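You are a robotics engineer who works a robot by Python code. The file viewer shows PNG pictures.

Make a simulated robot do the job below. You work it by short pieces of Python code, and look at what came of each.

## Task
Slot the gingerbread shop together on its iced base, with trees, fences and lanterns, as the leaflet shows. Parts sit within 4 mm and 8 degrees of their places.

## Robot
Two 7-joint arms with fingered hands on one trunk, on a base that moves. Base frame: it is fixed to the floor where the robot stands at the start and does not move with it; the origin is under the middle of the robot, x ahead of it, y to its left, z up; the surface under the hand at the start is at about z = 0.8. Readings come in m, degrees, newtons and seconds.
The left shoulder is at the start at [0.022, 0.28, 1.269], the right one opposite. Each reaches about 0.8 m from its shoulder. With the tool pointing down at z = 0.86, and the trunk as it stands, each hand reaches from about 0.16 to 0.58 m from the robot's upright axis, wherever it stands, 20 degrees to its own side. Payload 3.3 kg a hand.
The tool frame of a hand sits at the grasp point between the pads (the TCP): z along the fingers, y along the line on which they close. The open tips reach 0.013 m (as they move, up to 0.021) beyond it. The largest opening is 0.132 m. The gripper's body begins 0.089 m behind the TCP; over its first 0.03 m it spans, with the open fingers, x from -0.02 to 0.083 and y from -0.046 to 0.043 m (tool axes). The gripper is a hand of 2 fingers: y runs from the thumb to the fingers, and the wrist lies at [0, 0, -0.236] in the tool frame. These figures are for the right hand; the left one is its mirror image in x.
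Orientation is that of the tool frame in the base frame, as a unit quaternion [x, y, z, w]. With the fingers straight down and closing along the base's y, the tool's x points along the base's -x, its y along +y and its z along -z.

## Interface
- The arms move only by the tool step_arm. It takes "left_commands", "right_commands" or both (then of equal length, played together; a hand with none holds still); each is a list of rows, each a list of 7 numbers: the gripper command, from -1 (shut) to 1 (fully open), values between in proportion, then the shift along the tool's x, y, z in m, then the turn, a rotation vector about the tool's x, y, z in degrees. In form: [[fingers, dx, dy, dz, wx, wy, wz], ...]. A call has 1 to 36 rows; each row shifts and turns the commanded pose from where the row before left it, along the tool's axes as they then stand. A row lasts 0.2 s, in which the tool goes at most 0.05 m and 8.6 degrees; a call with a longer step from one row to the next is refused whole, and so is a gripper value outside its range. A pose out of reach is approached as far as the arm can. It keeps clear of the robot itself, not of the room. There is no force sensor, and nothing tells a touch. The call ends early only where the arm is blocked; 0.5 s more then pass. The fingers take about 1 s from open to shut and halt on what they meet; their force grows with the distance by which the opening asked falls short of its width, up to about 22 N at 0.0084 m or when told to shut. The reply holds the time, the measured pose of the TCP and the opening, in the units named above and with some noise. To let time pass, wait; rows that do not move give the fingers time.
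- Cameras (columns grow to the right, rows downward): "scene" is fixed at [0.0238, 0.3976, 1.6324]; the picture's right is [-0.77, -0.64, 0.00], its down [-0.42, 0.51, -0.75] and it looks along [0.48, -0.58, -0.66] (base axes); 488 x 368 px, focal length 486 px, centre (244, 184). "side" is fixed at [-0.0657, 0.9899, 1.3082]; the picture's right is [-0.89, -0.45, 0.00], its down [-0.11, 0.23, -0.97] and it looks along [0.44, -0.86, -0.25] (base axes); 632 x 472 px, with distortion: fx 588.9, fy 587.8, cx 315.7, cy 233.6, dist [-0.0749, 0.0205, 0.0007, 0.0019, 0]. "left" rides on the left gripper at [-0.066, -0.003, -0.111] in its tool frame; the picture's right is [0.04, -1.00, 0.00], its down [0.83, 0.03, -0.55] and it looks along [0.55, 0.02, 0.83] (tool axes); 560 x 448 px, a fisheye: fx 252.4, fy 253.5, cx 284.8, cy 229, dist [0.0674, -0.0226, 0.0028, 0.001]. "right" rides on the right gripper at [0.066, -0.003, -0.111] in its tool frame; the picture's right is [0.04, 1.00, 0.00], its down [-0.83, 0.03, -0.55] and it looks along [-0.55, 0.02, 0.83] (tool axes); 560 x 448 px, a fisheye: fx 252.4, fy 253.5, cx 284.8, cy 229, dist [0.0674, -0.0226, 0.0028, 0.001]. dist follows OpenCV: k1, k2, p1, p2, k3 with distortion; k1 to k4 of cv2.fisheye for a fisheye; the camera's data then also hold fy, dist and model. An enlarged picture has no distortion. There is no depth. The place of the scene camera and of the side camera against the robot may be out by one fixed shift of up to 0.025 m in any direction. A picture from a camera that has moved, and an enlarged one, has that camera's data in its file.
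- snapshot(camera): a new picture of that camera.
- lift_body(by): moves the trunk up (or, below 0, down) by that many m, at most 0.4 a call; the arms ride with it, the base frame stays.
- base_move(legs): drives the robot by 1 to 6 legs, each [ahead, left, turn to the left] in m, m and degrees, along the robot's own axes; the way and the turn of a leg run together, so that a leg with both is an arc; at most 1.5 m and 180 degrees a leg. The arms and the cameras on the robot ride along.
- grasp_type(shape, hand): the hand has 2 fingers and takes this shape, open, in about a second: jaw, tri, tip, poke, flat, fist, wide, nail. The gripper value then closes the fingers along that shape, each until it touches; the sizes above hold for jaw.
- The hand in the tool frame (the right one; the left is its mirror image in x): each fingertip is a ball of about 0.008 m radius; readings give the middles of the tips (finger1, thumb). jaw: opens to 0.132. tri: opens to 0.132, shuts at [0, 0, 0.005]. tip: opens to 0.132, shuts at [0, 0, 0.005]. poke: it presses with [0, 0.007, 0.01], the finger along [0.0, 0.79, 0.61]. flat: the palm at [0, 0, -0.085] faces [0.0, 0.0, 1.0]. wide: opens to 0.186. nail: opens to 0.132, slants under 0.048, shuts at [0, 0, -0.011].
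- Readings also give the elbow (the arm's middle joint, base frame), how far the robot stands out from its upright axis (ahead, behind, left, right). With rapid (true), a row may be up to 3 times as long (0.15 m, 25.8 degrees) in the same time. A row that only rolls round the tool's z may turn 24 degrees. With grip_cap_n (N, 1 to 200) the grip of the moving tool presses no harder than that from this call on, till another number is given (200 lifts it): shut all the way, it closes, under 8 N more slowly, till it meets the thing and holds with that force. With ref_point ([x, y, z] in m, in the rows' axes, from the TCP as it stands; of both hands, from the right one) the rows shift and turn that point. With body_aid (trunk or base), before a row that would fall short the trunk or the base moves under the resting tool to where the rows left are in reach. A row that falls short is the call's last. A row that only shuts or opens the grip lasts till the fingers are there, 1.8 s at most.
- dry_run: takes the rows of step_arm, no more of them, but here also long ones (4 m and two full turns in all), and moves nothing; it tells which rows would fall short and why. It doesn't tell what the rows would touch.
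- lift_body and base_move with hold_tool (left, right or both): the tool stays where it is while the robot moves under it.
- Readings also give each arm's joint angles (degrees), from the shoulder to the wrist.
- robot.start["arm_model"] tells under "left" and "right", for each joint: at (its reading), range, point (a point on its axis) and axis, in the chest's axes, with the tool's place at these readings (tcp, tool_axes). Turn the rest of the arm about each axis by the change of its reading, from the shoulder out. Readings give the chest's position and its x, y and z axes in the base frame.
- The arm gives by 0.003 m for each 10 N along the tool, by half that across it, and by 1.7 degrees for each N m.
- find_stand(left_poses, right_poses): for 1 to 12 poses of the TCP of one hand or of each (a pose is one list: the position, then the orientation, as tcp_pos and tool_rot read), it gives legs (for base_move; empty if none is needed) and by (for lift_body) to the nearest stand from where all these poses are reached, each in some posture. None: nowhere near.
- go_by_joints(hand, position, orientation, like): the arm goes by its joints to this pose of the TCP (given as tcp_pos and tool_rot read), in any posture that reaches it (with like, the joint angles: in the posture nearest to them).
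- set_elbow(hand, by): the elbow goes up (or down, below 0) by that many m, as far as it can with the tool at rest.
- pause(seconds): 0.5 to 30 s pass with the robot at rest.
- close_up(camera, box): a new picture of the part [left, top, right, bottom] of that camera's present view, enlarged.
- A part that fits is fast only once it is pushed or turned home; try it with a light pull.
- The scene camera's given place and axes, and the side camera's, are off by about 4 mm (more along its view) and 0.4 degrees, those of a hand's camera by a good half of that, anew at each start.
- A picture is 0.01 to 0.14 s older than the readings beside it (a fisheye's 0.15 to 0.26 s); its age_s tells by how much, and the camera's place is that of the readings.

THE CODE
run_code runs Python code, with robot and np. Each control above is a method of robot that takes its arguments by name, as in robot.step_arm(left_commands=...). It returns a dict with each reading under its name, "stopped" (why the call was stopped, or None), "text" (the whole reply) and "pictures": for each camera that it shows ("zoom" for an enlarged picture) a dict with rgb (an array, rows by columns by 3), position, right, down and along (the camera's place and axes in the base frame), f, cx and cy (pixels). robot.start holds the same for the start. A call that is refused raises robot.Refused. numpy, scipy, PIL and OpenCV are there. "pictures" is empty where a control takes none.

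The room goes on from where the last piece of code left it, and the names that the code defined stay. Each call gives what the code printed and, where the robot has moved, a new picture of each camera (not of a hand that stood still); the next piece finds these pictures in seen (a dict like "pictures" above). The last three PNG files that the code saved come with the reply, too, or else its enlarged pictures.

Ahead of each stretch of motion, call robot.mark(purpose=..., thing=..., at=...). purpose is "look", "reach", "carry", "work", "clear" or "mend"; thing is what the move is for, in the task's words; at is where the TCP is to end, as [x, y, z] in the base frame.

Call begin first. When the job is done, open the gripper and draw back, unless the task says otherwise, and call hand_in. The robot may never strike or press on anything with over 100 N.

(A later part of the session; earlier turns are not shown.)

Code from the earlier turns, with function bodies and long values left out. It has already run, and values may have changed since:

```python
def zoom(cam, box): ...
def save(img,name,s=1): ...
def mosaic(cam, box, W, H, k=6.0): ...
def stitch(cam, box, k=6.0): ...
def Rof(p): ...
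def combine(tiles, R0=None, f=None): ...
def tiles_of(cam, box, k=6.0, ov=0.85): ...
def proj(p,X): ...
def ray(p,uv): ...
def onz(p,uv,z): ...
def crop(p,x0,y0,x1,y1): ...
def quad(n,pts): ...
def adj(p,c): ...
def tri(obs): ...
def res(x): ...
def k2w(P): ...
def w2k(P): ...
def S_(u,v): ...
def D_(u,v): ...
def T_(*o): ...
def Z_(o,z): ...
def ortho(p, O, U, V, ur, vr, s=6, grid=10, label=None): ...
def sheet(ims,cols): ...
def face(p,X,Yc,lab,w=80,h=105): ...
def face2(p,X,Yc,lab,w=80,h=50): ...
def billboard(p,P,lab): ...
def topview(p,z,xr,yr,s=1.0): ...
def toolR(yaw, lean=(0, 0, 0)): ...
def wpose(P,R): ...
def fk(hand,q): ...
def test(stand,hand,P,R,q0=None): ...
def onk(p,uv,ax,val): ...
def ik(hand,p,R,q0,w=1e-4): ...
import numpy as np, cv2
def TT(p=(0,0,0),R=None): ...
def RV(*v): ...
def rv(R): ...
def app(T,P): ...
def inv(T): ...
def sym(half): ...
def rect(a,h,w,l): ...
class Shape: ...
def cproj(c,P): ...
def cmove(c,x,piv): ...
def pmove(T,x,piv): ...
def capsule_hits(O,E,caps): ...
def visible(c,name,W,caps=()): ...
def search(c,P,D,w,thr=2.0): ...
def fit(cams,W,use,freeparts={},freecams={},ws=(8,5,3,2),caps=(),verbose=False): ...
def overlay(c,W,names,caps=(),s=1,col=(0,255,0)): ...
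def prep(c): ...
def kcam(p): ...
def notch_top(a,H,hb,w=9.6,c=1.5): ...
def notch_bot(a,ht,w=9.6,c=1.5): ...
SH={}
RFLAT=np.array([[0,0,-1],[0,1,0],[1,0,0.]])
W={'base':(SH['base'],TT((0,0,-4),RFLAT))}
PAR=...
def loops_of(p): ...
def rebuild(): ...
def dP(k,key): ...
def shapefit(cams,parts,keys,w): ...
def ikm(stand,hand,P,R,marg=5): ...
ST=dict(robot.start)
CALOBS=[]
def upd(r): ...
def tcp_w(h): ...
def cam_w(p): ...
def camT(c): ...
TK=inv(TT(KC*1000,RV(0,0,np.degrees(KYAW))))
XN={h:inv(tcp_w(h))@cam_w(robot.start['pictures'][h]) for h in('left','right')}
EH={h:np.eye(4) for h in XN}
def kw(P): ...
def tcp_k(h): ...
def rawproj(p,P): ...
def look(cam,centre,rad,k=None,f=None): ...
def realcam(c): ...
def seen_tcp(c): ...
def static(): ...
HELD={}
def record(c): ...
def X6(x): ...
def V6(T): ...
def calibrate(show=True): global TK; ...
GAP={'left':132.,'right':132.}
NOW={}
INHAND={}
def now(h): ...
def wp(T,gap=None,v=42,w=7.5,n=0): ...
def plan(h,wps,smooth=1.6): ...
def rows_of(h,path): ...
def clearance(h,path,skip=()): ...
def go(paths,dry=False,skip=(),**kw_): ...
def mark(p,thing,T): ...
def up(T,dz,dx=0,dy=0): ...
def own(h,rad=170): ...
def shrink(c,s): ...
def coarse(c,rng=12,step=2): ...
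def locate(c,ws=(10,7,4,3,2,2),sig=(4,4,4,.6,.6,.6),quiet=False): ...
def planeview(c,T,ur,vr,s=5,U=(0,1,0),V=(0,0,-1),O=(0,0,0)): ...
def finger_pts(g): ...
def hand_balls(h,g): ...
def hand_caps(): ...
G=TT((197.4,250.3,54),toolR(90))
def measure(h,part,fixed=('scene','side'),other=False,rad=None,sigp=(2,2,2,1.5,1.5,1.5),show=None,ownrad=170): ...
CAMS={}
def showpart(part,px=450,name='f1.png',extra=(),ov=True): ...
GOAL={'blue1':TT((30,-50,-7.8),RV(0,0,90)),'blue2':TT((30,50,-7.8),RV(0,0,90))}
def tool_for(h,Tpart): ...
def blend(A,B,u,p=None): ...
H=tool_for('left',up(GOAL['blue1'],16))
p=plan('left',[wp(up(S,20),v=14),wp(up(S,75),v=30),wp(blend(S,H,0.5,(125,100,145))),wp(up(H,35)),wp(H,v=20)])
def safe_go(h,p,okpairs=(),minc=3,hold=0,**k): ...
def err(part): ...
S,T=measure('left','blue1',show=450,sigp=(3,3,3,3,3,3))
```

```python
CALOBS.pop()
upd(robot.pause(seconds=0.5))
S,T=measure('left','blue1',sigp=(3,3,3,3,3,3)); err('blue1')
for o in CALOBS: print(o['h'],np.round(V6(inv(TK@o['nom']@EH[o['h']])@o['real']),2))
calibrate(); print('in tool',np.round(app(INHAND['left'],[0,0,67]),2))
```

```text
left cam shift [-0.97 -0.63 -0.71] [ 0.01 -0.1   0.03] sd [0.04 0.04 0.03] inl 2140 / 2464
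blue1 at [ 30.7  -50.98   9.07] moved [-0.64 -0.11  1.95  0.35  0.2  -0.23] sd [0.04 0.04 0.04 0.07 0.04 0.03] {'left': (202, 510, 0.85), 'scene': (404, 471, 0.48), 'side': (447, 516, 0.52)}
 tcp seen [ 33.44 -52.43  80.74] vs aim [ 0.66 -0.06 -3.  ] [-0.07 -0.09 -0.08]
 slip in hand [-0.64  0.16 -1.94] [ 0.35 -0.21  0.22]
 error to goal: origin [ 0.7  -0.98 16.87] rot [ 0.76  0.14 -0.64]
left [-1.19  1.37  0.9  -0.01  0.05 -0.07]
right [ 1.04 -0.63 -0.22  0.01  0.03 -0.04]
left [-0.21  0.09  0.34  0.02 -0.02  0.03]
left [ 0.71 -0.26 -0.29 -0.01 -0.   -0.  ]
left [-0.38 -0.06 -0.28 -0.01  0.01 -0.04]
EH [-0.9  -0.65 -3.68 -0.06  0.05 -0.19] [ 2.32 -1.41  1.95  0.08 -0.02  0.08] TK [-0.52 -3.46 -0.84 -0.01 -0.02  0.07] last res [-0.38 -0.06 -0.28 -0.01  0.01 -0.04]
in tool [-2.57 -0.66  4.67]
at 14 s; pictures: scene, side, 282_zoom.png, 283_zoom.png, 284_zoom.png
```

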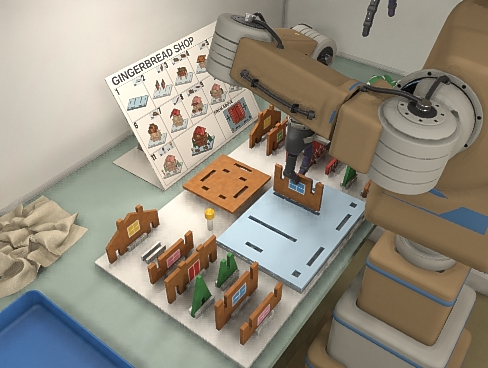

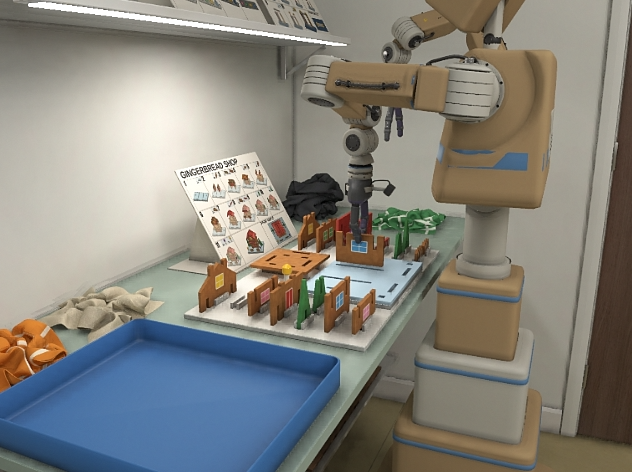

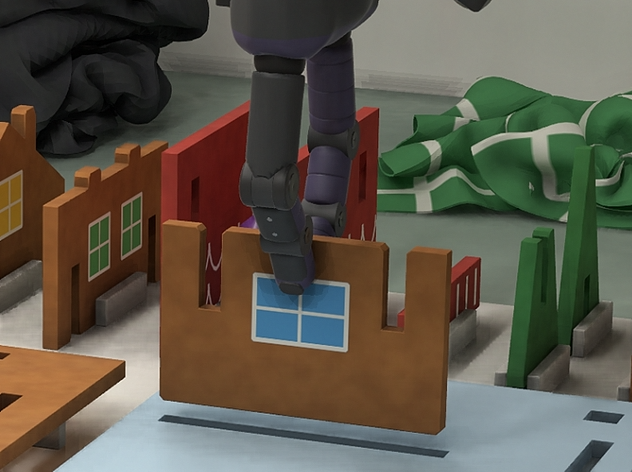

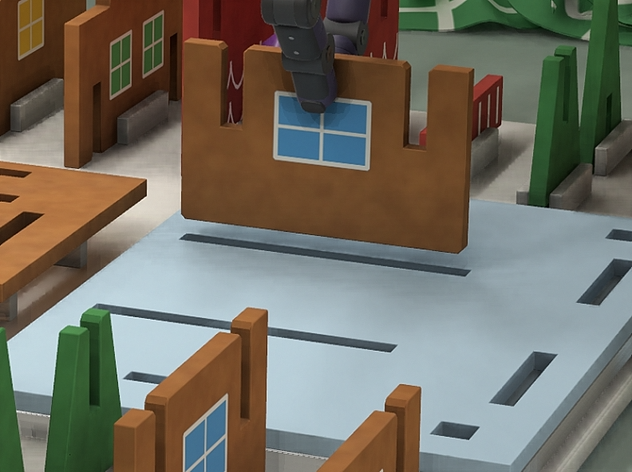

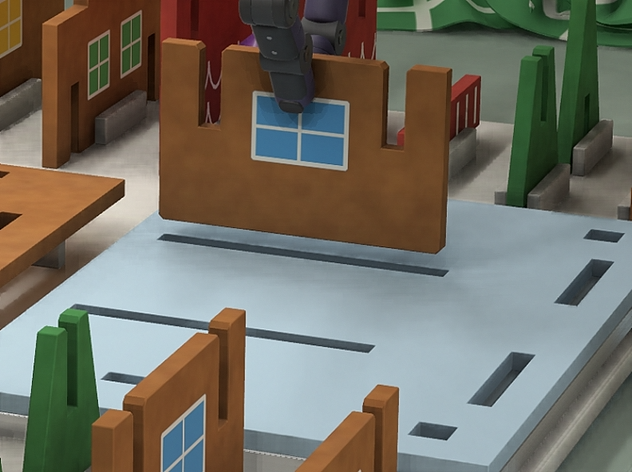

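```python
PAR.update(t=7.95,bW=61.9,bH=77.0,bN=42.1,nw=9.6,pH=56.8,pN=30.8,pT=7.2,pTw=25.1,wN=35.9,wW=71.9,wH=69.7,wT=76.8,wt0=18.05,wt1=33.95,gN=25.0,gE=44.95,gA=89.55,gT=91.05,g0=20.1,g1=33.9,rW=63.95,rH=98.85,rhw=10.5,rhl=24.1,rlW=54.95,rlH=31.25,fW=29.95,flW=76,fl0=66,fl1=89.95,sw=9.35,fsl=51.6,hw=18.0,hl=10.0,baD=108,hx=30,wsl=125.6,tY=118,tsl=41.6,fY=62,fX=88,fel=61.6,lY=125,lX=80,lw=14.45,tb=7.9,aW=31.05,aw=14.05,aH=71.1,BW=29.35,Bw=2.9,BH=94.45)
rebuild(); W['base']=(SH['base'],TT((0,0,-PAR['tb']/2),RFLAT))
def refit(h,part,sigp=(2,2,2,2,2,2),each=True):
    caps=hand_caps(); T0=W[part]
    for k,c in CAMS.items():
        if k==h: c['ws']=1.8; c['wt']=0.5
    if each:
        for k in CAMS:
            W[part]=T0; o,st=fit({k:CAMS[k]},W,[part],{part:(1,1,1,1,1,1)},{},ws=(5,3,2,2),caps=caps); print(' ',k,np.round(o[part][0],2),np.round(o[part][1],2),list(st.values()))
    W[part]=T0; o,st=fit(CAMS,W,[part],{part:sigp},{},ws=(5,3,2,2),caps=caps); print('  all',np.round(o[part][0],2),list(st.values()))
    if HELD.get(h)==part: INHAND[h]=inv(NOW[h])@W[part][1]
refit('left','blue1'); err('blue1')
showpart('blue1',600)
```

```text
left [-0.02 -0.34  0.26 -0.43 -0.15 -0.08] [0.1  0.07 0.18 0.12 0.14 0.05] [(515, 257, 0.6468408981598528)]
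  scene [ 0.28 -0.32 -0.29  0.   -0.18  0.41] [0.3  0.55 0.54 0.15 0.1  0.12] [(469, 448, 0.2562084355869935)]
  side [ 0.28 -0.03 -0.21 -0.17 -0.25  0.74] [0.29 0.82 0.25 0.33 0.08 0.22] [(516, 505, 0.20232770437899744)]
  all [ 0.22 -0.16 -0.2   0.05 -0.05  0.12] [(513, 170, 1.192066885829538), (469, 431, 0.3630549917808711), (516, 456, 0.33497668999241625)]
 error to goal: origin [ 0.95 -1.11 16.67] rot [ 0.81  0.08 -0.52]
at 14 s; pictures: f1.png
```

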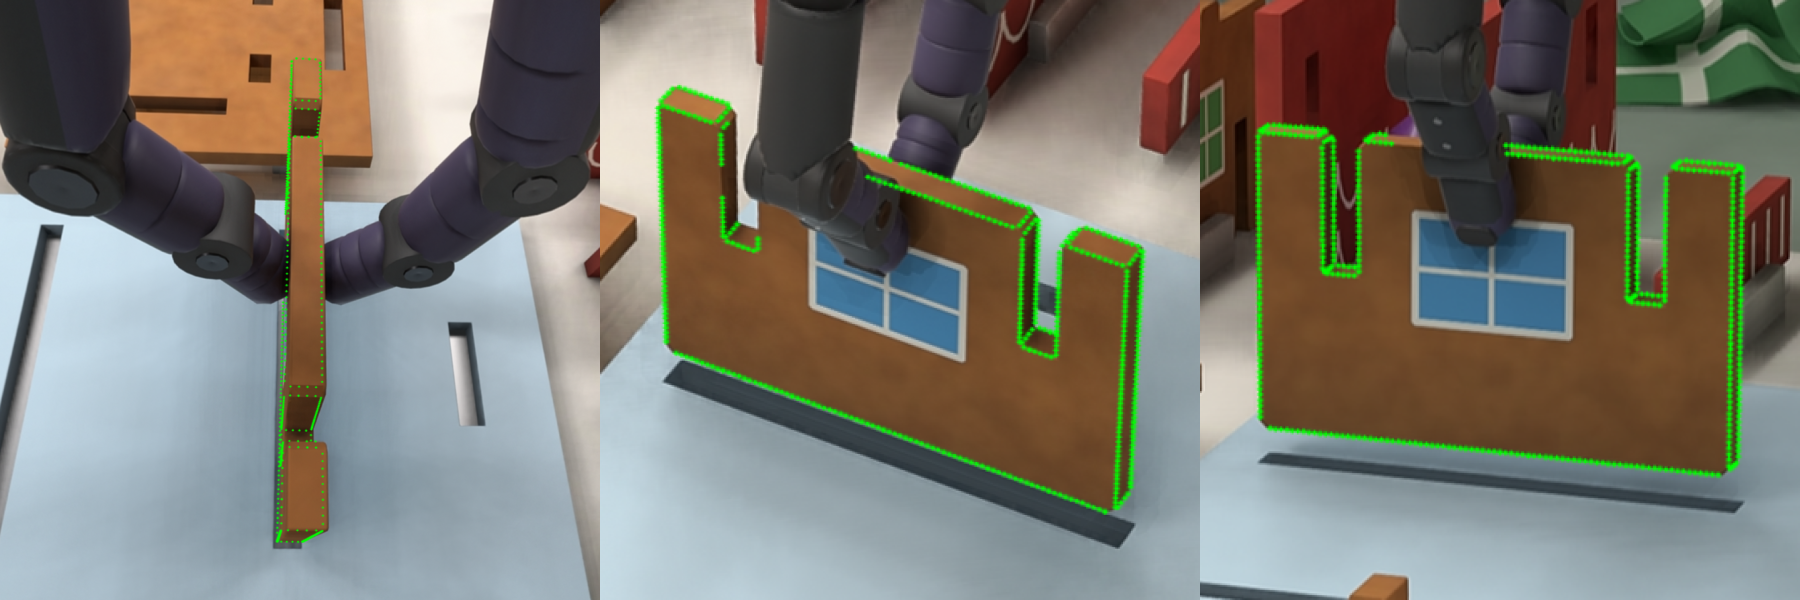

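```python
def normals(sh):
    if hasattr(sh,'N1'): return
    A=np.vstack(sh.loops); B=np.vstack([np.roll(L,-1,0) for L in sh.loops]); d=B-A; n=np.c_[d[:,1],-d[:,0]]/np.linalg.norm(d,axis=1,keepdims=True)
    mid=(A+B)/2; sg=np.sign(sh.sdf(np.c_[np.zeros(len(A)),mid+n*0.5])-sh.sdf(np.c_[np.zeros(len(A)),mid-n*0.5])); n*=sg[:,None]
    q=sh.P[:,None,1:]-A; u=np.clip((q*d).sum(2)/(d*d).sum(1),0,1); e=np.linalg.norm(q-u[...,None]*d,axis=2); o=np.argsort(e,1)
    sh.N1=np.c_[np.zeros(len(o)),n[o[:,0]]]; conn=sh.D[:,0]>0.5
    sh.N2=np.where(conn[:,None],np.c_[np.zeros(len(o)),n[o[:,1]]],np.c_[np.sign(sh.P[:,0]),np.zeros((len(o),2))])
_vis=visible if '_vis' not in globals() else _vis
def visible(c,name,W,caps=()):
    i=_vis(c,name,W,caps); sh,T=W[name]; normals(sh)
    v=app(inv(T),c['p'])-sh.P[i]; v/=np.linalg.norm(v,axis=1,keepdims=True); a=(v*sh.N1[i]).sum(1); b=(v*sh.N2[i]).sum(1)
    return i[((a>0)!=(b>0))|(np.minimum(a,b)>0.09)]
caps=hand_caps()
o,st=fit(CAMS,W,['blue1'],{'blue1':(2,2,2,2,2,2)},{},ws=(8,6,5,4,3,2,2),caps=caps); print(o,st)
refit('left','blue1'); err('blue1')
c=CAMS['left']; im=overlay(c,W,['blue1','base'],caps); u=cproj(c,app(W['blue1'][1],[0,0,60])).astype(int)
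save(np.rot90(im[max(0,u[1]-400):u[1]+400,u[0]-80:u[0]+80]).copy(),'f1.png',2)
```

```text
{'blue1': (array([ 0.2227, -0.4508, -0.2629,  0.0508, -0.1688,  0.412 ]), array([0.0459, 0.0644, 0.05  , 0.0992, 0.0501, 0.058 ]))} {('left', 'blue1'): (330, 184, 0.8700005386989933), ('scene', 'blue1'): (467, 443, 0.369926905611361), ('side', 'blue1'): (515, 493, 0.22790883322033353)}
  left [-0.19 -0.    0.36  0.26  0.07 -0.01] [0.11 0.07 0.2  0.13 0.14 0.07] [(332, 252, 0.48248840186299596)]
  scene [ 0.09 -0.16 -0.28 -0.07  0.01 -0.07] [0.3  0.54 0.53 0.15 0.1  0.12] [(467, 448, 0.2578907821980887)]
  side [ 0.09 -0.11  0.05 -0.21 -0.06  0.32] [0.28 0.81 0.25 0.33 0.08 0.22] [(515, 504, 0.19713084911420958)]
  all [-0.  0.  0. -0. -0.  0.] [(330, 185, 0.8714241279473534), (467, 443, 0.3689875955416384), (515, 492, 0.22678891563288625)]
 error to goal: origin [ 1.29 -1.53 16.4 ] rot [ 0.86 -0.08 -0.1 ]
at 14 s; pictures: f1.png
```

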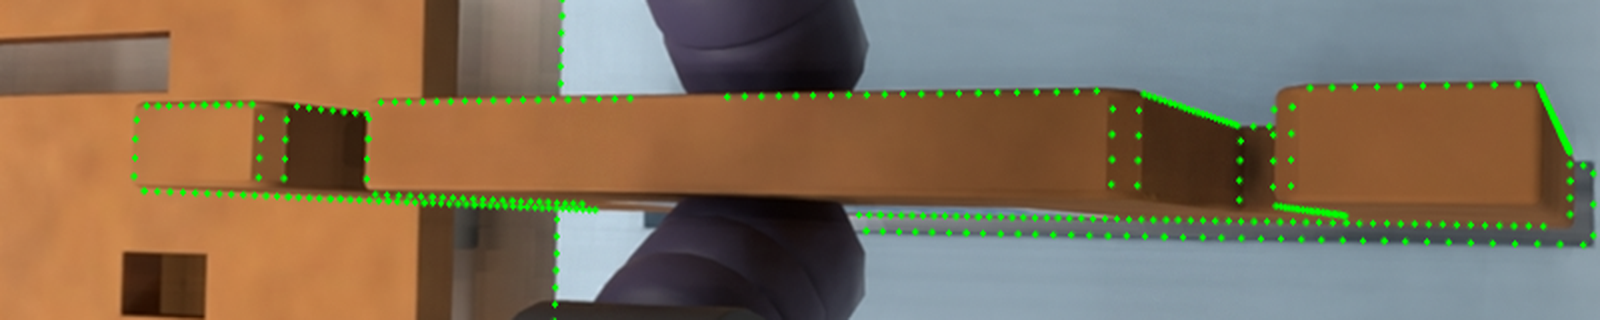

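```python
def measure(h,part,fixed=('scene','side'),other=False,rad=None,sigp=(2,2,2,2,2,2),show=330,ownrad=170,rec=True):
    sh,T=W[part]; cen=app(T,sh.box.mean(0)); cams={}; rad=rad or 125
    c=look(h,app(tcp_k(h),[0,0,45]),ownrad,f=800); cams[h]=c
    for f_ in fixed: cams[f_]=look(f_,cen,rad)
    if other: o='left' if h=='right' else 'right'; cams[o]=look(o,cen,rad+25)
    keep=HELD.get(h); HELD[h]=part
    q=locate(c)
    if rec and q>0.55: record(c); calibrate(False)
    S=seen_tcp(c); caps=hand_caps()
    if keep==part: W[part]=(sh,S@INHAND[h])
    for k in cams:
        if k==h: continue
        if k in XN: locate(cams[k])
        else: fit({'c':cams[k]},W,static(),{},{'c':[.05,.05,.05,.02,.02,.02]},ws=(3,2,2),caps=caps)
    c['ws']=1.8; c['wt']=0.5
    out,stat=fit(cams,W,[part],{part:sigp},{},ws=(12,9,7,5,4,3,2,2),caps=caps)
    if keep is None: del HELD[h]
    T=W[part][1]; print(part,'at',np.round(T[:3,3],2),'moved',np.round(out[part][0],2),'sd',np.round(out[part][1],2),{k[0]:(v[1],v[0],round(v[2],2)) for k,v in stat.items()})
    print(' tcp seen',np.round(S[:3,3],2),'vs aim',np.round(S[:3,3]-now(h)[:3,3],2),np.round(rv(S[:3,:3]@now(h)[:3,:3].T),2))
    NOW[h]=S; CAMS.clear(); CAMS.update(cams)
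    if keep==part: INHAND[h]=inv(S)@T
    if part in GOAL and keep==part: err(part)
    showpart(part,show)
    return S,T
H=tool_for('left',up(GOAL['blue1'],10))
r=safe_go('left',plan('left',[wp(H,v=6)],smooth=1),okpairs=['base'],hold=1)
S,T=measure('left','blue1'); refit('left','blue1')
```

```text
4 rows; near {('part', 'base'): (2.3, 2)}
left off aim (kit) [ 0.2  0.4 -0.3] [0.31 0.1  0.57] gap 0.0027 q [94.7, -4.1, -109.6, 99.3, -67.6, 0.5, 103.2] chest z 1.2661
left cam shift [0.26 1.61 0.36] [ 0.01 -0.11  0.03] sd [0.05 0.05 0.04] inl 1677 / 2088
blue1 at [ 30.56 -48.67   1.8 ] moved [ 0.27  0.09  0.3   0.13  0.08 -0.12] sd [0.04 0.06 0.05 0.1  0.05 0.05] {'left': (227, 331, 0.74), 'scene': (408, 473, 0.43), 'side': (492, 516, 0.3)}
 tcp seen [ 32.7  -48.91  73.63] vs aim [ 0.44  0.91 -0.71] [0.21 0.08 0.38]
 error to goal: origin [0.56 1.33 9.6 ] rot [0.34 0.16 0.26]
  left [0.13 0.03 0.01 0.15 0.02 0.03] [0.11 0.07 0.21 0.12 0.15 0.06] [(331, 275, 0.3815885214998657)]
  scene [ 0.12 -0.3  -0.31 -0.09  0.02 -0.03] [0.3  0.54 0.54 0.17 0.11 0.12] [(471, 406, 0.3680210741578945)]
  side [ 0.11 -0.51 -0.02 -0.58 -0.05  0.13] [0.29 0.82 0.25 0.32 0.08 0.21] [(516, 497, 0.23382957625512107)]
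  all [-0.  0.  0.  0.  0. -0.] [(331, 227, 0.7332423421990187), (473, 408, 0.42988488633420036), (516, 492, 0.3020591402743393)]
at 15 s; pictures: scene, left, side, f1.png
```

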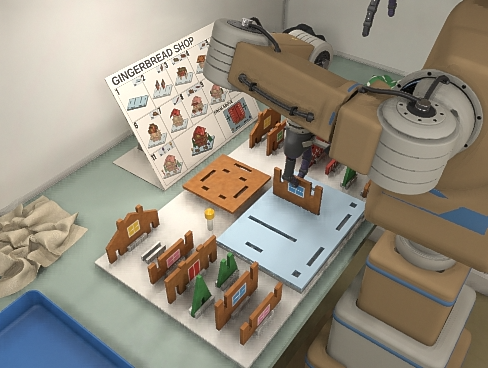

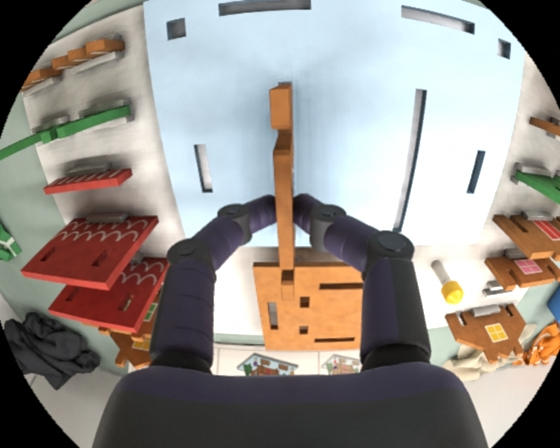

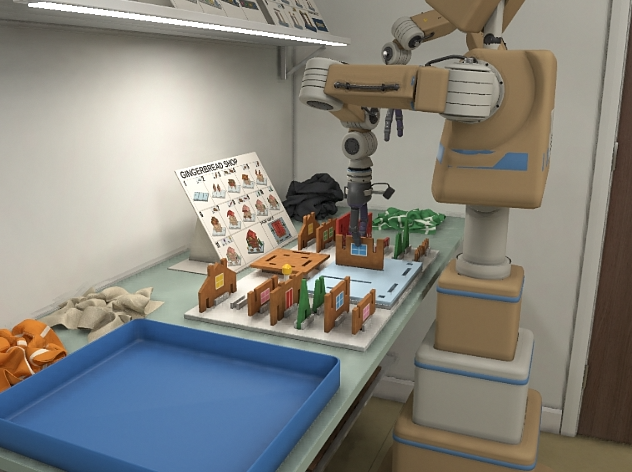

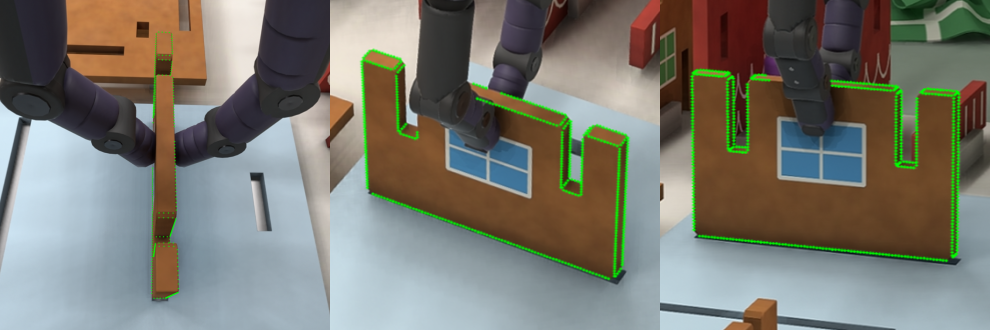

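```python
def nudge(h,dz,rot=(0,0,1),gain=1.0,v=4,hold=1,okpairs=None):
    part=HELD[h]; T=W[part][1]; Gp=up(GOAL[part],dz); e=rv(Gp[:3,:3]@T[:3,:3].T)*np.array(rot)*gain
    ref=REF.get(part,np.zeros(3)); a=app(T,ref); b=app(Gp,ref); b[:2]=a[:2]+(b-a)[:2]*gain
    H=TT(b,RV(e))@TT(-a)@now(h)
    p=plan(h,[wp(H,v=v)],smooth=0.8); p+=[p[-1]]*hold
    return go({h:p})
REF={}
r=nudge('left',9.3)
S,T=measure('left','blue1',show=200)
```

```text
left off aim (kit) [-1.5  0.3 -1.3] [ 0.1  -0.   -0.27] gap 0.0027 q [94.6, -4.4, -109.7, 99.0, -67.6, 0.7, 102.6] chest z 1.2661
left cam shift [-0.61  0.16 -0.49] [-0.09 -0.15  0.44] sd [0.05 0.05 0.04] inl 1622 / 2066
blue1 at [ 30.07 -49.29   1.33] moved [ 0.11 -0.03  0.25 -0.1  -0.02 -0.1 ] sd [0.05 0.07 0.05 0.1  0.05 0.06] {'left': (133, 335, 1.22), 'scene': (411, 480, 0.44), 'side': (504, 516, 0.33)}
 tcp seen [ 32.09 -49.46  72.91] vs aim [-0.05  0.8  -0.42] [0.01 0.   0.18]
 error to goal: origin [0.07 0.71 9.13] rot [0.26 0.14 0.07]
at 16 s; pictures: scene, side, f1.png
```

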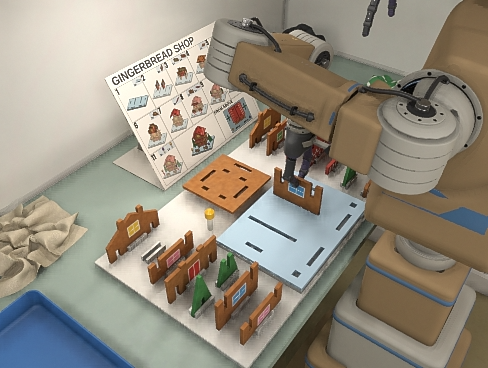

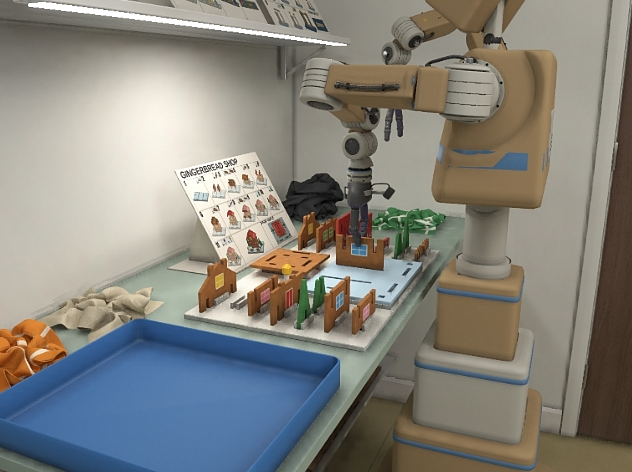

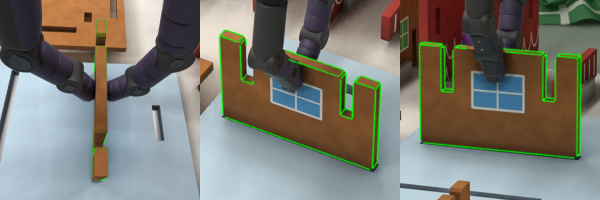

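```python
refit('left','blue1'); err('blue1')
T=W['blue1'][1]; e=GOAL['blue1'][:3,3]-T[:3,3]
A=up(now('left'),-0.3,e[0],e[1]); B=up(A,-4.2)
p=[(A,0),(up(A,-1.2),0),(up(A,-2.8),0),(B,0),(B,0)]
r=go({'left':p})
S,T=measure('left','blue1',show=300)
```

```text
left [ 0.3   0.25 -0.12  0.29  0.07  0.16] [0.11 0.07 0.2  0.12 0.14 0.06] [(334, 266, 0.4644490219133448)]
  scene [ 0.06 -0.35 -0.26 -0.    0.12 -0.28] [0.3  0.54 0.54 0.15 0.11 0.12] [(480, 447, 0.34981747754813075)]
  side [ 0.07 -0.42 -0.08 -0.52 -0.    0.1 ] [0.29 0.82 0.25 0.32 0.08 0.21] [(516, 498, 0.22909151297538696)]
  all [-0. -0.  0. -0.  0. -0.] [(335, 133, 1.2231870558985156), (480, 412, 0.4363587990797263), (516, 503, 0.3298876391055068)]
 error to goal: origin [0.07 0.71 9.13] rot [0.26 0.14 0.07]
left off aim (kit) [-0.5  0.3  0.8] [ 0.1  -0.02 -0.33] gap 0.0027 q [94.1, -4.6, -110.0, 98.7, -67.4, 0.1, 102.5] chest z 1.2661
left cam shift [ 0.56 -0.74  0.93] [ 0.04 -0.03 -0.12] sd [0.05 0.04 0.04] inl 1625 / 2044
blue1 at [ 29.67 -49.94  -2.65] moved [-0.04  0.01 -0.66  0.06 -0.    0.16] sd [0.05 0.07 0.05 0.11 0.05 0.06] {'left': (191, 335, 0.74), 'scene': (367, 393, 0.46), 'side': (412, 430, 0.3)}
 tcp seen [ 31.78 -50.23  69.59] vs aim [-0.24 -0.07  1.18] [ 0.05  0.04 -0.48]
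 error to goal: origin [-0.33  0.06  5.15] rot [ 0.36  0.18 -0.25]
at 17 s; pictures: scene, left, side, f1.png
```

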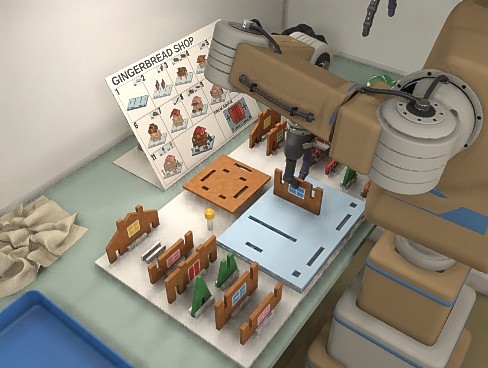

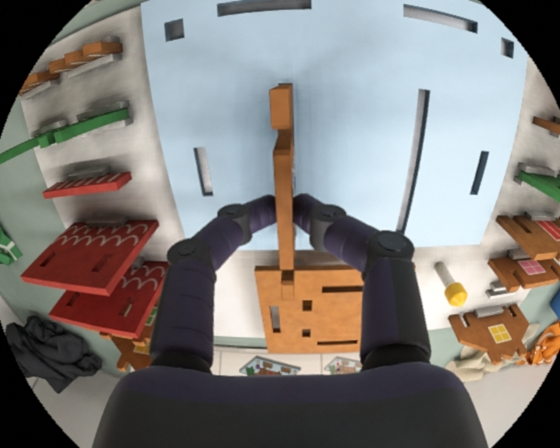

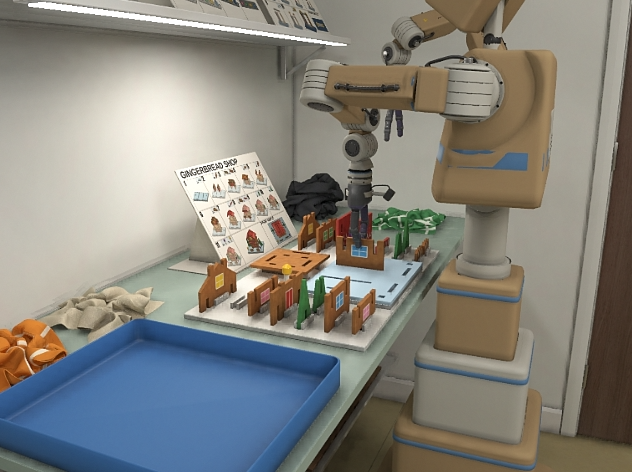

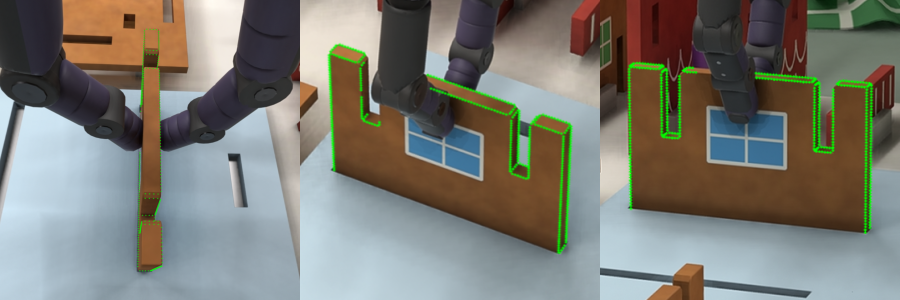

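```python
mark('work','first side wall with the blue window',tool_for('left',GOAL['blue1']))
A=now('left'); B=up(A,-5.15-0.7-1.8,0.2,0)
r=go({'left':plan('left',[wp(B,v=3)],smooth=0.8)+[(B,0)]*2})
S,T=measure('left','blue1',show=300)
```

```text
left off aim (kit) [-0.6 -0.5  1.9] [ 0.05 -0.06  0.16] gap 0.0026 q [93.3, -4.8, -110.6, 97.8, -67.0, -0.3, 101.8] chest z 1.2663
left cam shift [-0.81  0.11 -0.67] [ 0.01 -0.04 -0.09] sd [0.05 0.05 0.04] inl 1424 / 1866
blue1 at [ 29.61 -49.91  -7.58] moved [ 0.21  0.12  1.33  0.04 -0.22 -0.08] sd [0.05 0.07 0.05 0.11 0.05 0.05] {'left': (189, 329, 0.64), 'scene': (354, 383, 0.43), 'side': (396, 422, 0.26)}
 tcp seen [ 31.35 -50.34  63.33] vs aim [-0.63 -0.1   1.39] [-0.01 -0.01  0.05]
 error to goal: origin [-0.39  0.09  0.22] rot [ 0.39 -0.04 -0.28]
at 18 s; pictures: scene, left, side, f1.png
```

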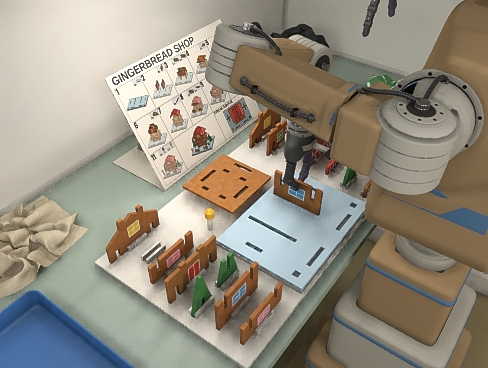

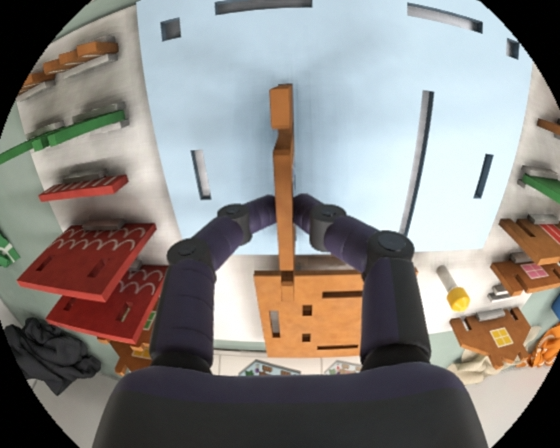

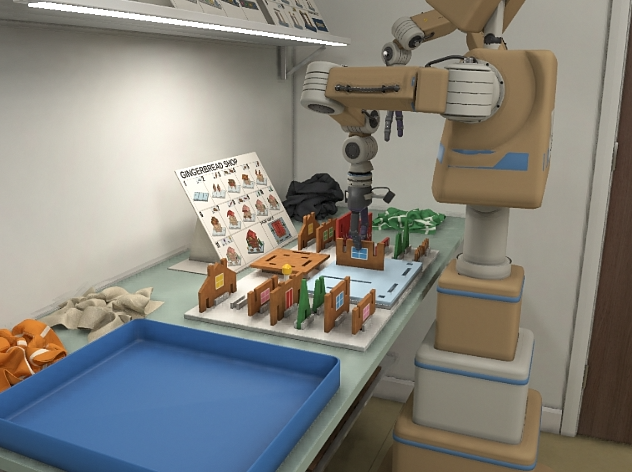

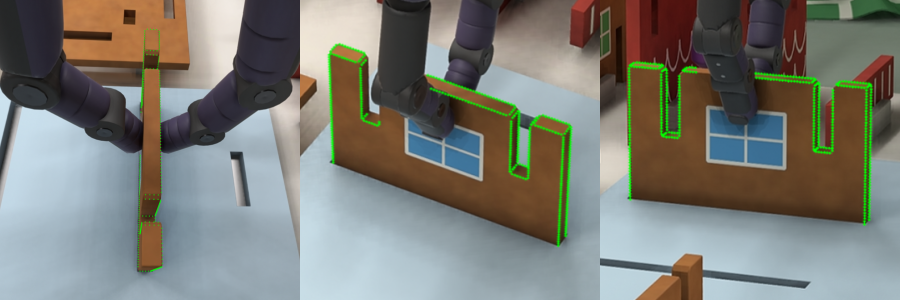

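```python
print('pinch in tool',np.round(app(INHAND['left'],[0,0,66]),2))
PIN={'left':np.array([-1.5,app(INHAND['left'],[0,0,66])[1],0]),'right':np.zeros(3)}
def grasp_pose(h,P,R): return TT(P,R)@TT(-PIN[h])
def release(h,gap=20,ease=1.2):
    A=now(h); name=HELD.pop(h)
    return name,[(up(A,ease),gap)]
G=grasp_pose('left',(-26,250.2,54),toolR(90))
A=now('left'); name=HELD.pop('left')
mark('clear','first side wall with the blue window',up(A,35))
r=go({'left':[(A,20)]})
A=now('left')
p=plan('left',[wp(up(A,36),v=20),wp(blend(A,G,0.55,(15,130,108))),wp(up(G,36)),wp(G,v=14)])
mark('reach','second side wall with the blue window',G)
r=safe_go('left',p,hold=1)
S,T=measure('left','blue2',show=250)
print(np.round(app(S,PIN['left']),2))
```

```text
pinch in tool [-1.77 -0.14  4.92]
left off aim (kit) [ 0.  -0.5 -2. ] [ 0.07 -0.05  0.1 ] gap 0.0208 q [93.0, -4.8, -110.8, 97.7, -66.8, -0.6, 101.8] chest z 1.2659
19 rows; near {('hand', 'blue1'): (5.6, 0), ('hand', 'blue2'): (5.6, 18)}
left off aim (kit) [ 0.8 -1.1 -2.2] [-0.25 -0.12  0.24] gap 0.0208 q [96.6, 55.8, -125.2, 133.6, -64.5, -17.8, -17.2] chest z 1.2683
left cam shift [-2.36  0.97  1.06] [ 0.14 -0.06 -0.1 ] sd [0.05 0.03 0.03] inl 988 / 1506
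blue2 at [-25.87 250.24 -17.52] moved [ 0.02  0.05  0.04 -0.03 -0.14  0.03] sd [0.04 0.06 0.06 0.05 0.07 0.04] {'left': (200, 322, 0.41), 'scene': (239, 335, 0.52), 'side': (345, 396, 0.4)}
 tcp seen [-27.18 249.59  51.76] vs aim [-1.04  0.89 -2.24] [-0.25 -0.09  0.23]
[-27.04 251.1   51.76]
at 24 s; pictures: scene, left, side, f1.png
```

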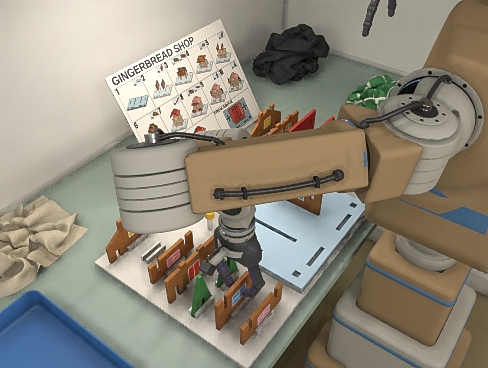

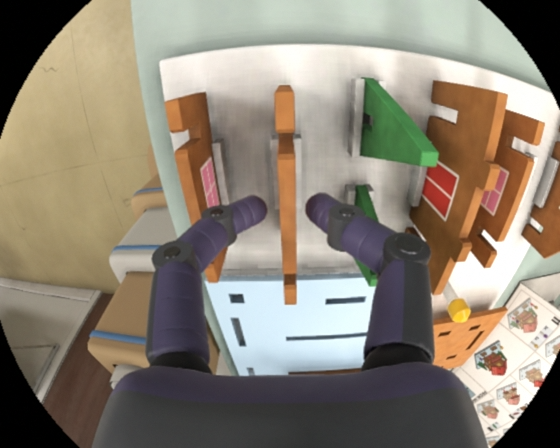

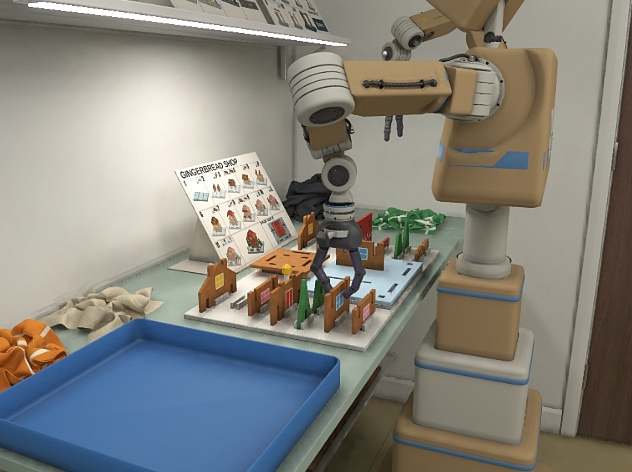

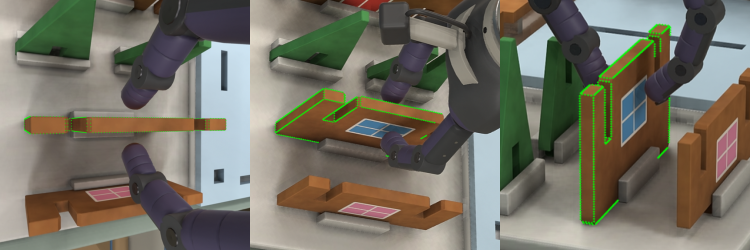

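```python
def close_on(h,part,axis=0,cap=None):
    S=now(h); sh,T=W[part]; pl=app(inv(T),app(S,PIN[h])); d=T[:3,:3]@np.array([-pl[0],0,0])
    A=up(S,d[2],d[0],d[1]); k={} if cap is None else dict(grip_cap_n=cap)
    r=go({h:[(A,max(GAP[h]-6,12)),(A,0)]},**k)
    HELD[h]=part; INHAND[h]=inv(A)@T
    return A
def own_inhand(h,ws=(14,10,7,5,4,3,2,2),fixed=('side',)):
    return measure(h,HELD[h],fixed=fixed,show=200)
A=close_on('left','blue2')
S,T=measure('left','blue2',show=200)
H=tool_for('left',up(GOAL['blue2'],13))
p=plan('left',[wp(up(S,18),v=14),wp(up(S,34),v=20),wp(blend(S,H,0.08,(-20,130,92))),wp(up(H,16)),wp(H,v=12)])
mark('carry','second side wall with the blue window',tool_for('left',GOAL['blue2']))
r=safe_go('left',p,hold=2)
S,T=measure('left','blue2',show=300)
```

```text
left off aim (kit) [ 0.8 -1.4  0.1] [ 0.02 -0.04 -0.02] gap 0.0116 q [96.6, 55.8, -125.2, 133.6, -64.5, -17.8, -17.2] chest z 1.2683
left cam shift [-0.88 -0.64  0.67] [ 0.11 -0.06 -0.09] sd [0.05 0.03 0.03] inl 1006 / 1515
blue2 at [-25.71 249.74 -17.29] moved [ 0.92  0.88  0.53 -0.32  1.06  0.03] sd [0.05 0.06 0.06 0.06 0.07 0.04] {'left': (227, 324, 0.33), 'scene': (266, 335, 0.59), 'side': (317, 394, 0.33)}
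 tcp seen [-26.24 248.44  51.46] vs aim [-0.06 -1.16 -0.31] [-0.01  0.    0.03]
 error to goal: origin [-55.71 199.74  -9.49] rot [ -0.96   0.48 -89.92]
21 rows; near {('part', 'h_blue2'): (-3.9, 0), ('part', 'board'): (2.2, 0), ('part', 'base'): (5.3, 20)}
left off aim (kit) [ 1.2  0.4 -0.3] [ 0.17 -0.02 -0.24] gap 0.0113 q [96.9, 10.3, -113.6, 113.5, -68.0, -2.9, 101.0] chest z 1.2663
left cam shift [-0.02 -0.61 -0.23] [ 0.   -0.04 -0.01] sd [0.04 0.05 0.03] inl 1620 / 2301
blue2 at [30.95 49.2   4.63] moved [-0.15 -0.39  0.08 -0.14 -0.06  0.05] sd [0.04 0.07 0.05 0.1  0.05 0.04] {'left': (199, 325, 0.53), 'scene': (398, 439, 0.46), 'side': (480, 515, 0.33)}
 tcp seen [32.66 47.83 73.27] vs aim [ 1.   -0.54 -0.65] [ 0.19 -0.04 -0.33]
 error to goal: origin [ 0.95 -0.8  12.43] rot [ 0.05 -0.1  -0.28]
at 30 s; pictures: scene, left, side, f1.png
```

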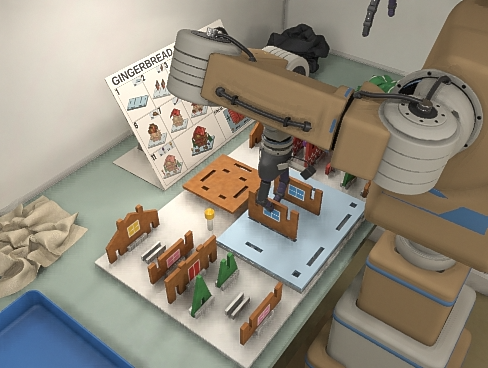

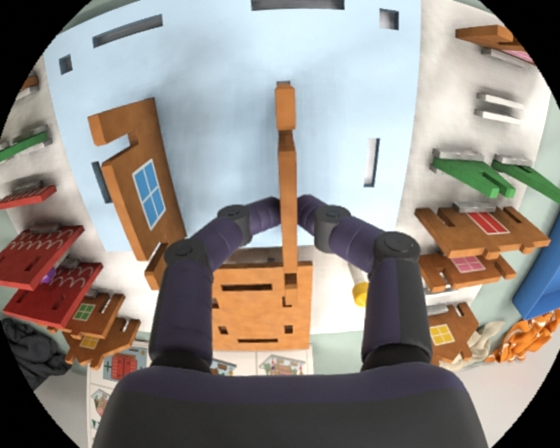

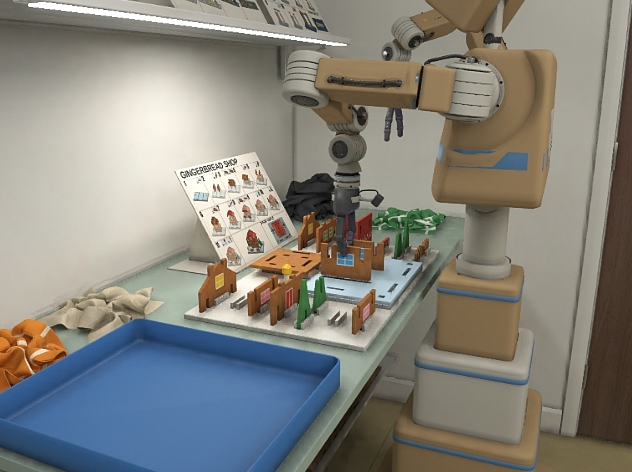

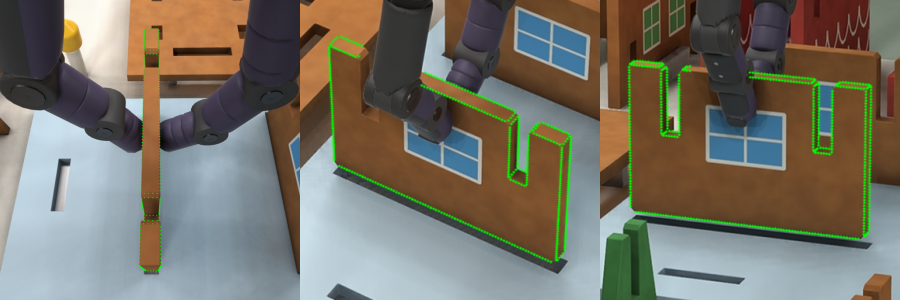

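```python
r=nudge('left',9.5,hold=2)
S,T=measure('left','blue2',show=200)
```

```text
left off aim (kit) [ 0.3  0.4 -1.1] [0.1  0.01 0.15] gap 0.0111 q [96.4, 10.5, -113.8, 113.5, -67.9, -3.4, 101.4] chest z 1.2663
left cam shift [-1.04  0.37  1.02] [ 0.08 -0.04 -0.05] sd [0.04 0.05 0.03] inl 1635 / 2276
blue2 at [29.67 51.11  1.43] moved [ 0.07  0.24 -0.24 -0.2   0.04 -0.05] sd [0.04 0.08 0.05 0.13 0.05 0.04] {'left': (231, 325, 0.43), 'scene': (338, 444, 0.62), 'side': (460, 512, 0.39)}
 tcp seen [31.4  49.56 70.31] vs aim [-0.31  0.92 -0.03] [0.08 0.04 0.24]
 error to goal: origin [-0.33  1.11  9.23] rot [-0.07 -0.02  0.19]
at 31 s; pictures: scene, left, side, f1.png
```

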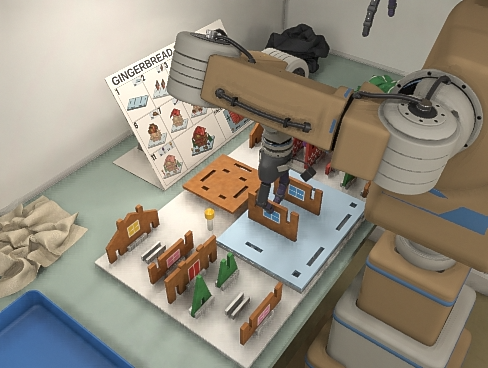

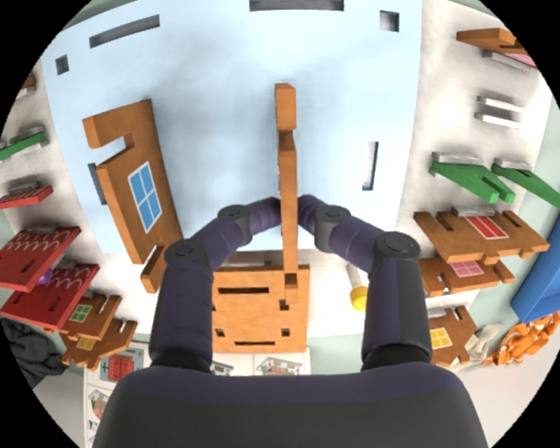

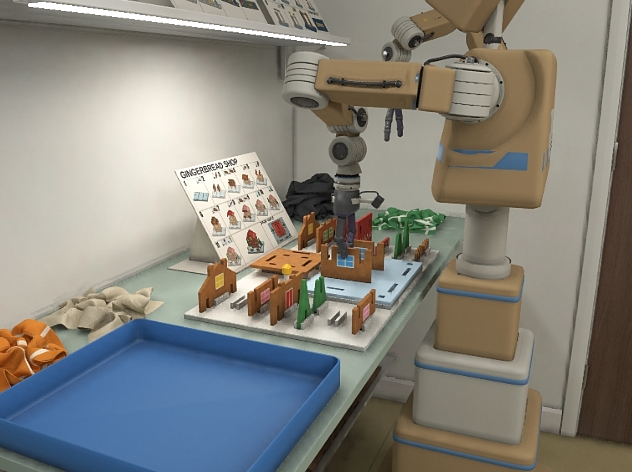

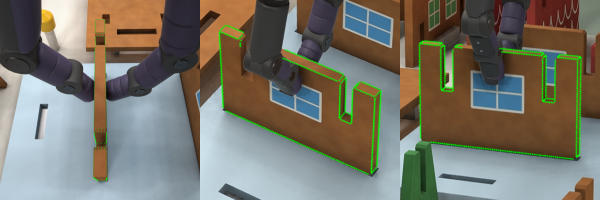

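```python
def enter(h,depth,gain=1.0,rotg=0.5,hold=2):
    part=HELD[h]; T=W[part][1]; Gp=GOAL[part]; ref=REF.get(part,np.zeros(3)); a=app(T,ref); e=(app(Gp,ref)-a)*gain
    yaw=rv(Gp[:3,:3]@T[:3,:3].T)[2]*rotg
    A=TT(a+[e[0],e[1],-0.3],RV(0,0,yaw))@TT(-a)@now(h); n=int(np.ceil(depth/1.7))
    p=[(A,0)]+[(up(A,-(depth-0.3)*(i+1)/n),0) for i in range(n)]; p+=[p[-1]]*hold
    return go({h:p})
r=enter('left',4.3)
S,T=measure('left','blue2',show=200)
```

```text
left off aim (kit) [-0.5  0.7 -0.1] [ 0.02 -0.03  0.02] gap 0.0111 q [95.8, 10.2, -114.1, 112.9, -67.7, -3.9, 101.1] chest z 1.2663
left cam shift [ 0.02 -1.27 -0.56] [ 0.02 -0.02  0.05] sd [0.04 0.05 0.04] inl 1488 / 2102
blue2 at [29.85 49.26 -2.46] moved [-0.06 -0.11  0.47 -0.1  -0.06  0.06] sd [0.04 0.09 0.05 0.15 0.05 0.04] {'left': (217, 326, 0.58), 'scene': (314, 366, 0.55), 'side': (393, 430, 0.37)}
 tcp seen [31.61 47.9  65.94] vs aim [-0.11 -0.55 -0.07] [-0.01  0.02  0.08]
 error to goal: origin [-0.15 -0.74  5.34] rot [-0.18 -0.06  0.23]
at 33 s; pictures: scene, left, side, f1.png
```

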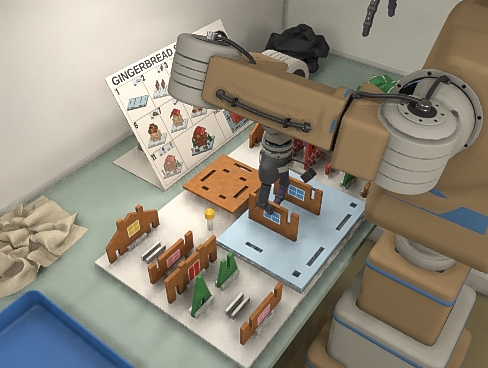

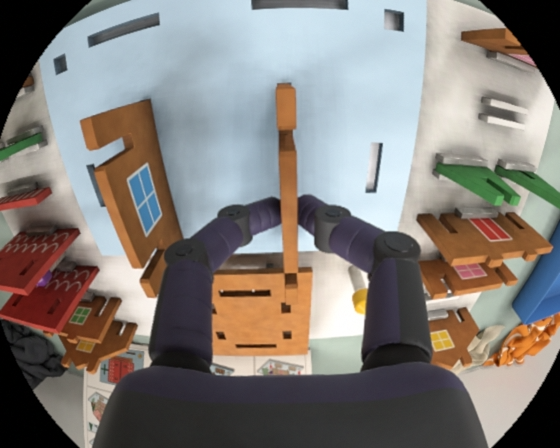

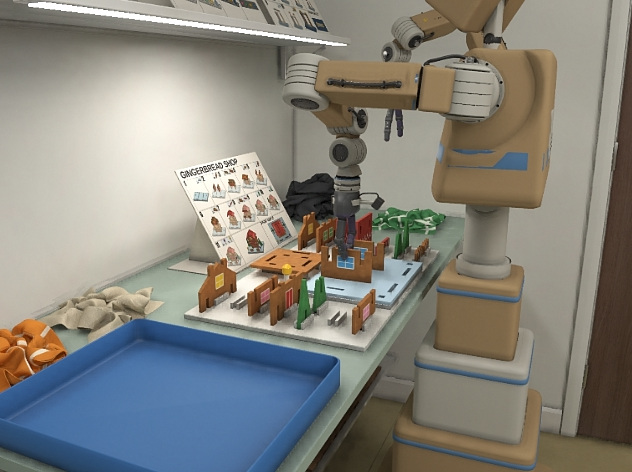

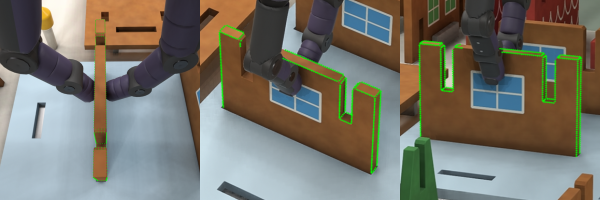

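```python
def press(h,extra=1.3,lat=None):
    part=HELD[h]; T=W[part][1]; Gp=GOAL[part]; pin=app(inv(T),app(now(h),[0,0,5])); e=app(Gp,pin)-app(T,pin)
    B=up(now(h),e[2]-extra,0.7*e[0],0.7*e[1]); mark('work',THING[part],B)
    return go({h:plan(h,[wp(B,v=3.5)],smooth=0.8)+[(B,0)]*2})
THING={'blue1':'first side wall with the blue window','blue2':'second side wall with the blue window','door':'front wall with the door','back':'back wall with the green windows','floor':'upper floor plate','pink1':'first upper wall with the pink window','pink2':'second upper wall with the pink window','gableL':'front gable','gableR':'back gable','roof1':'first roof plate','roof2':'second roof plate','rail':'balcony railing','fence1':'first fence','fence2':'second fence','treeAL':'lower half of the left tree','treeAR':'lower half of the right tree','treeBL':'upper half of the left tree','treeBR':'upper half of the right tree','yellow':'yellow lantern','purple':'purple lantern'}
GOAL['blue1'][2,3]=GOAL['blue2'][2,3]=-7.6
r=press('left')
S,T=measure('left','blue2',show=200)
save(sheet([planeview(CAMS['left'],S,(-70,70),(-20,90),6,O=(x,0,0)) for x in(-10.5,)],1),'f1.png')
```

```text
left off aim (kit) [ 0.6 -0.4  1.9] [ 0.03  0.06 -0.05] gap 0.0111 q [95.0, 10.0, -114.5, 112.3, -67.4, -4.5, 100.7] chest z 1.2663
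left cam shift [-0.36 -0.83  0.62] [ 0.02 -0.02 -0.02] sd [0.04 0.05 0.04] inl 1518 / 2113
blue2 at [29.43 50.19 -7.66] moved [-0.23  0.13  0.61  0.24 -0.06 -0.19] sd [0.05 0.09 0.05 0.15 0.05 0.04] {'left': (214, 317, 0.35), 'scene': (322, 349, 0.53), 'side': (376, 420, 0.4)}
 tcp seen [31.4  48.51 60.13] vs aim [-0.36  0.24  0.63] [0.02 0.01 0.  ]
 error to goal: origin [-0.57  0.19 -0.06] rot [ 0.08 -0.11  0.04]
at 34 s; pictures: scene, left, side, f1.png
```

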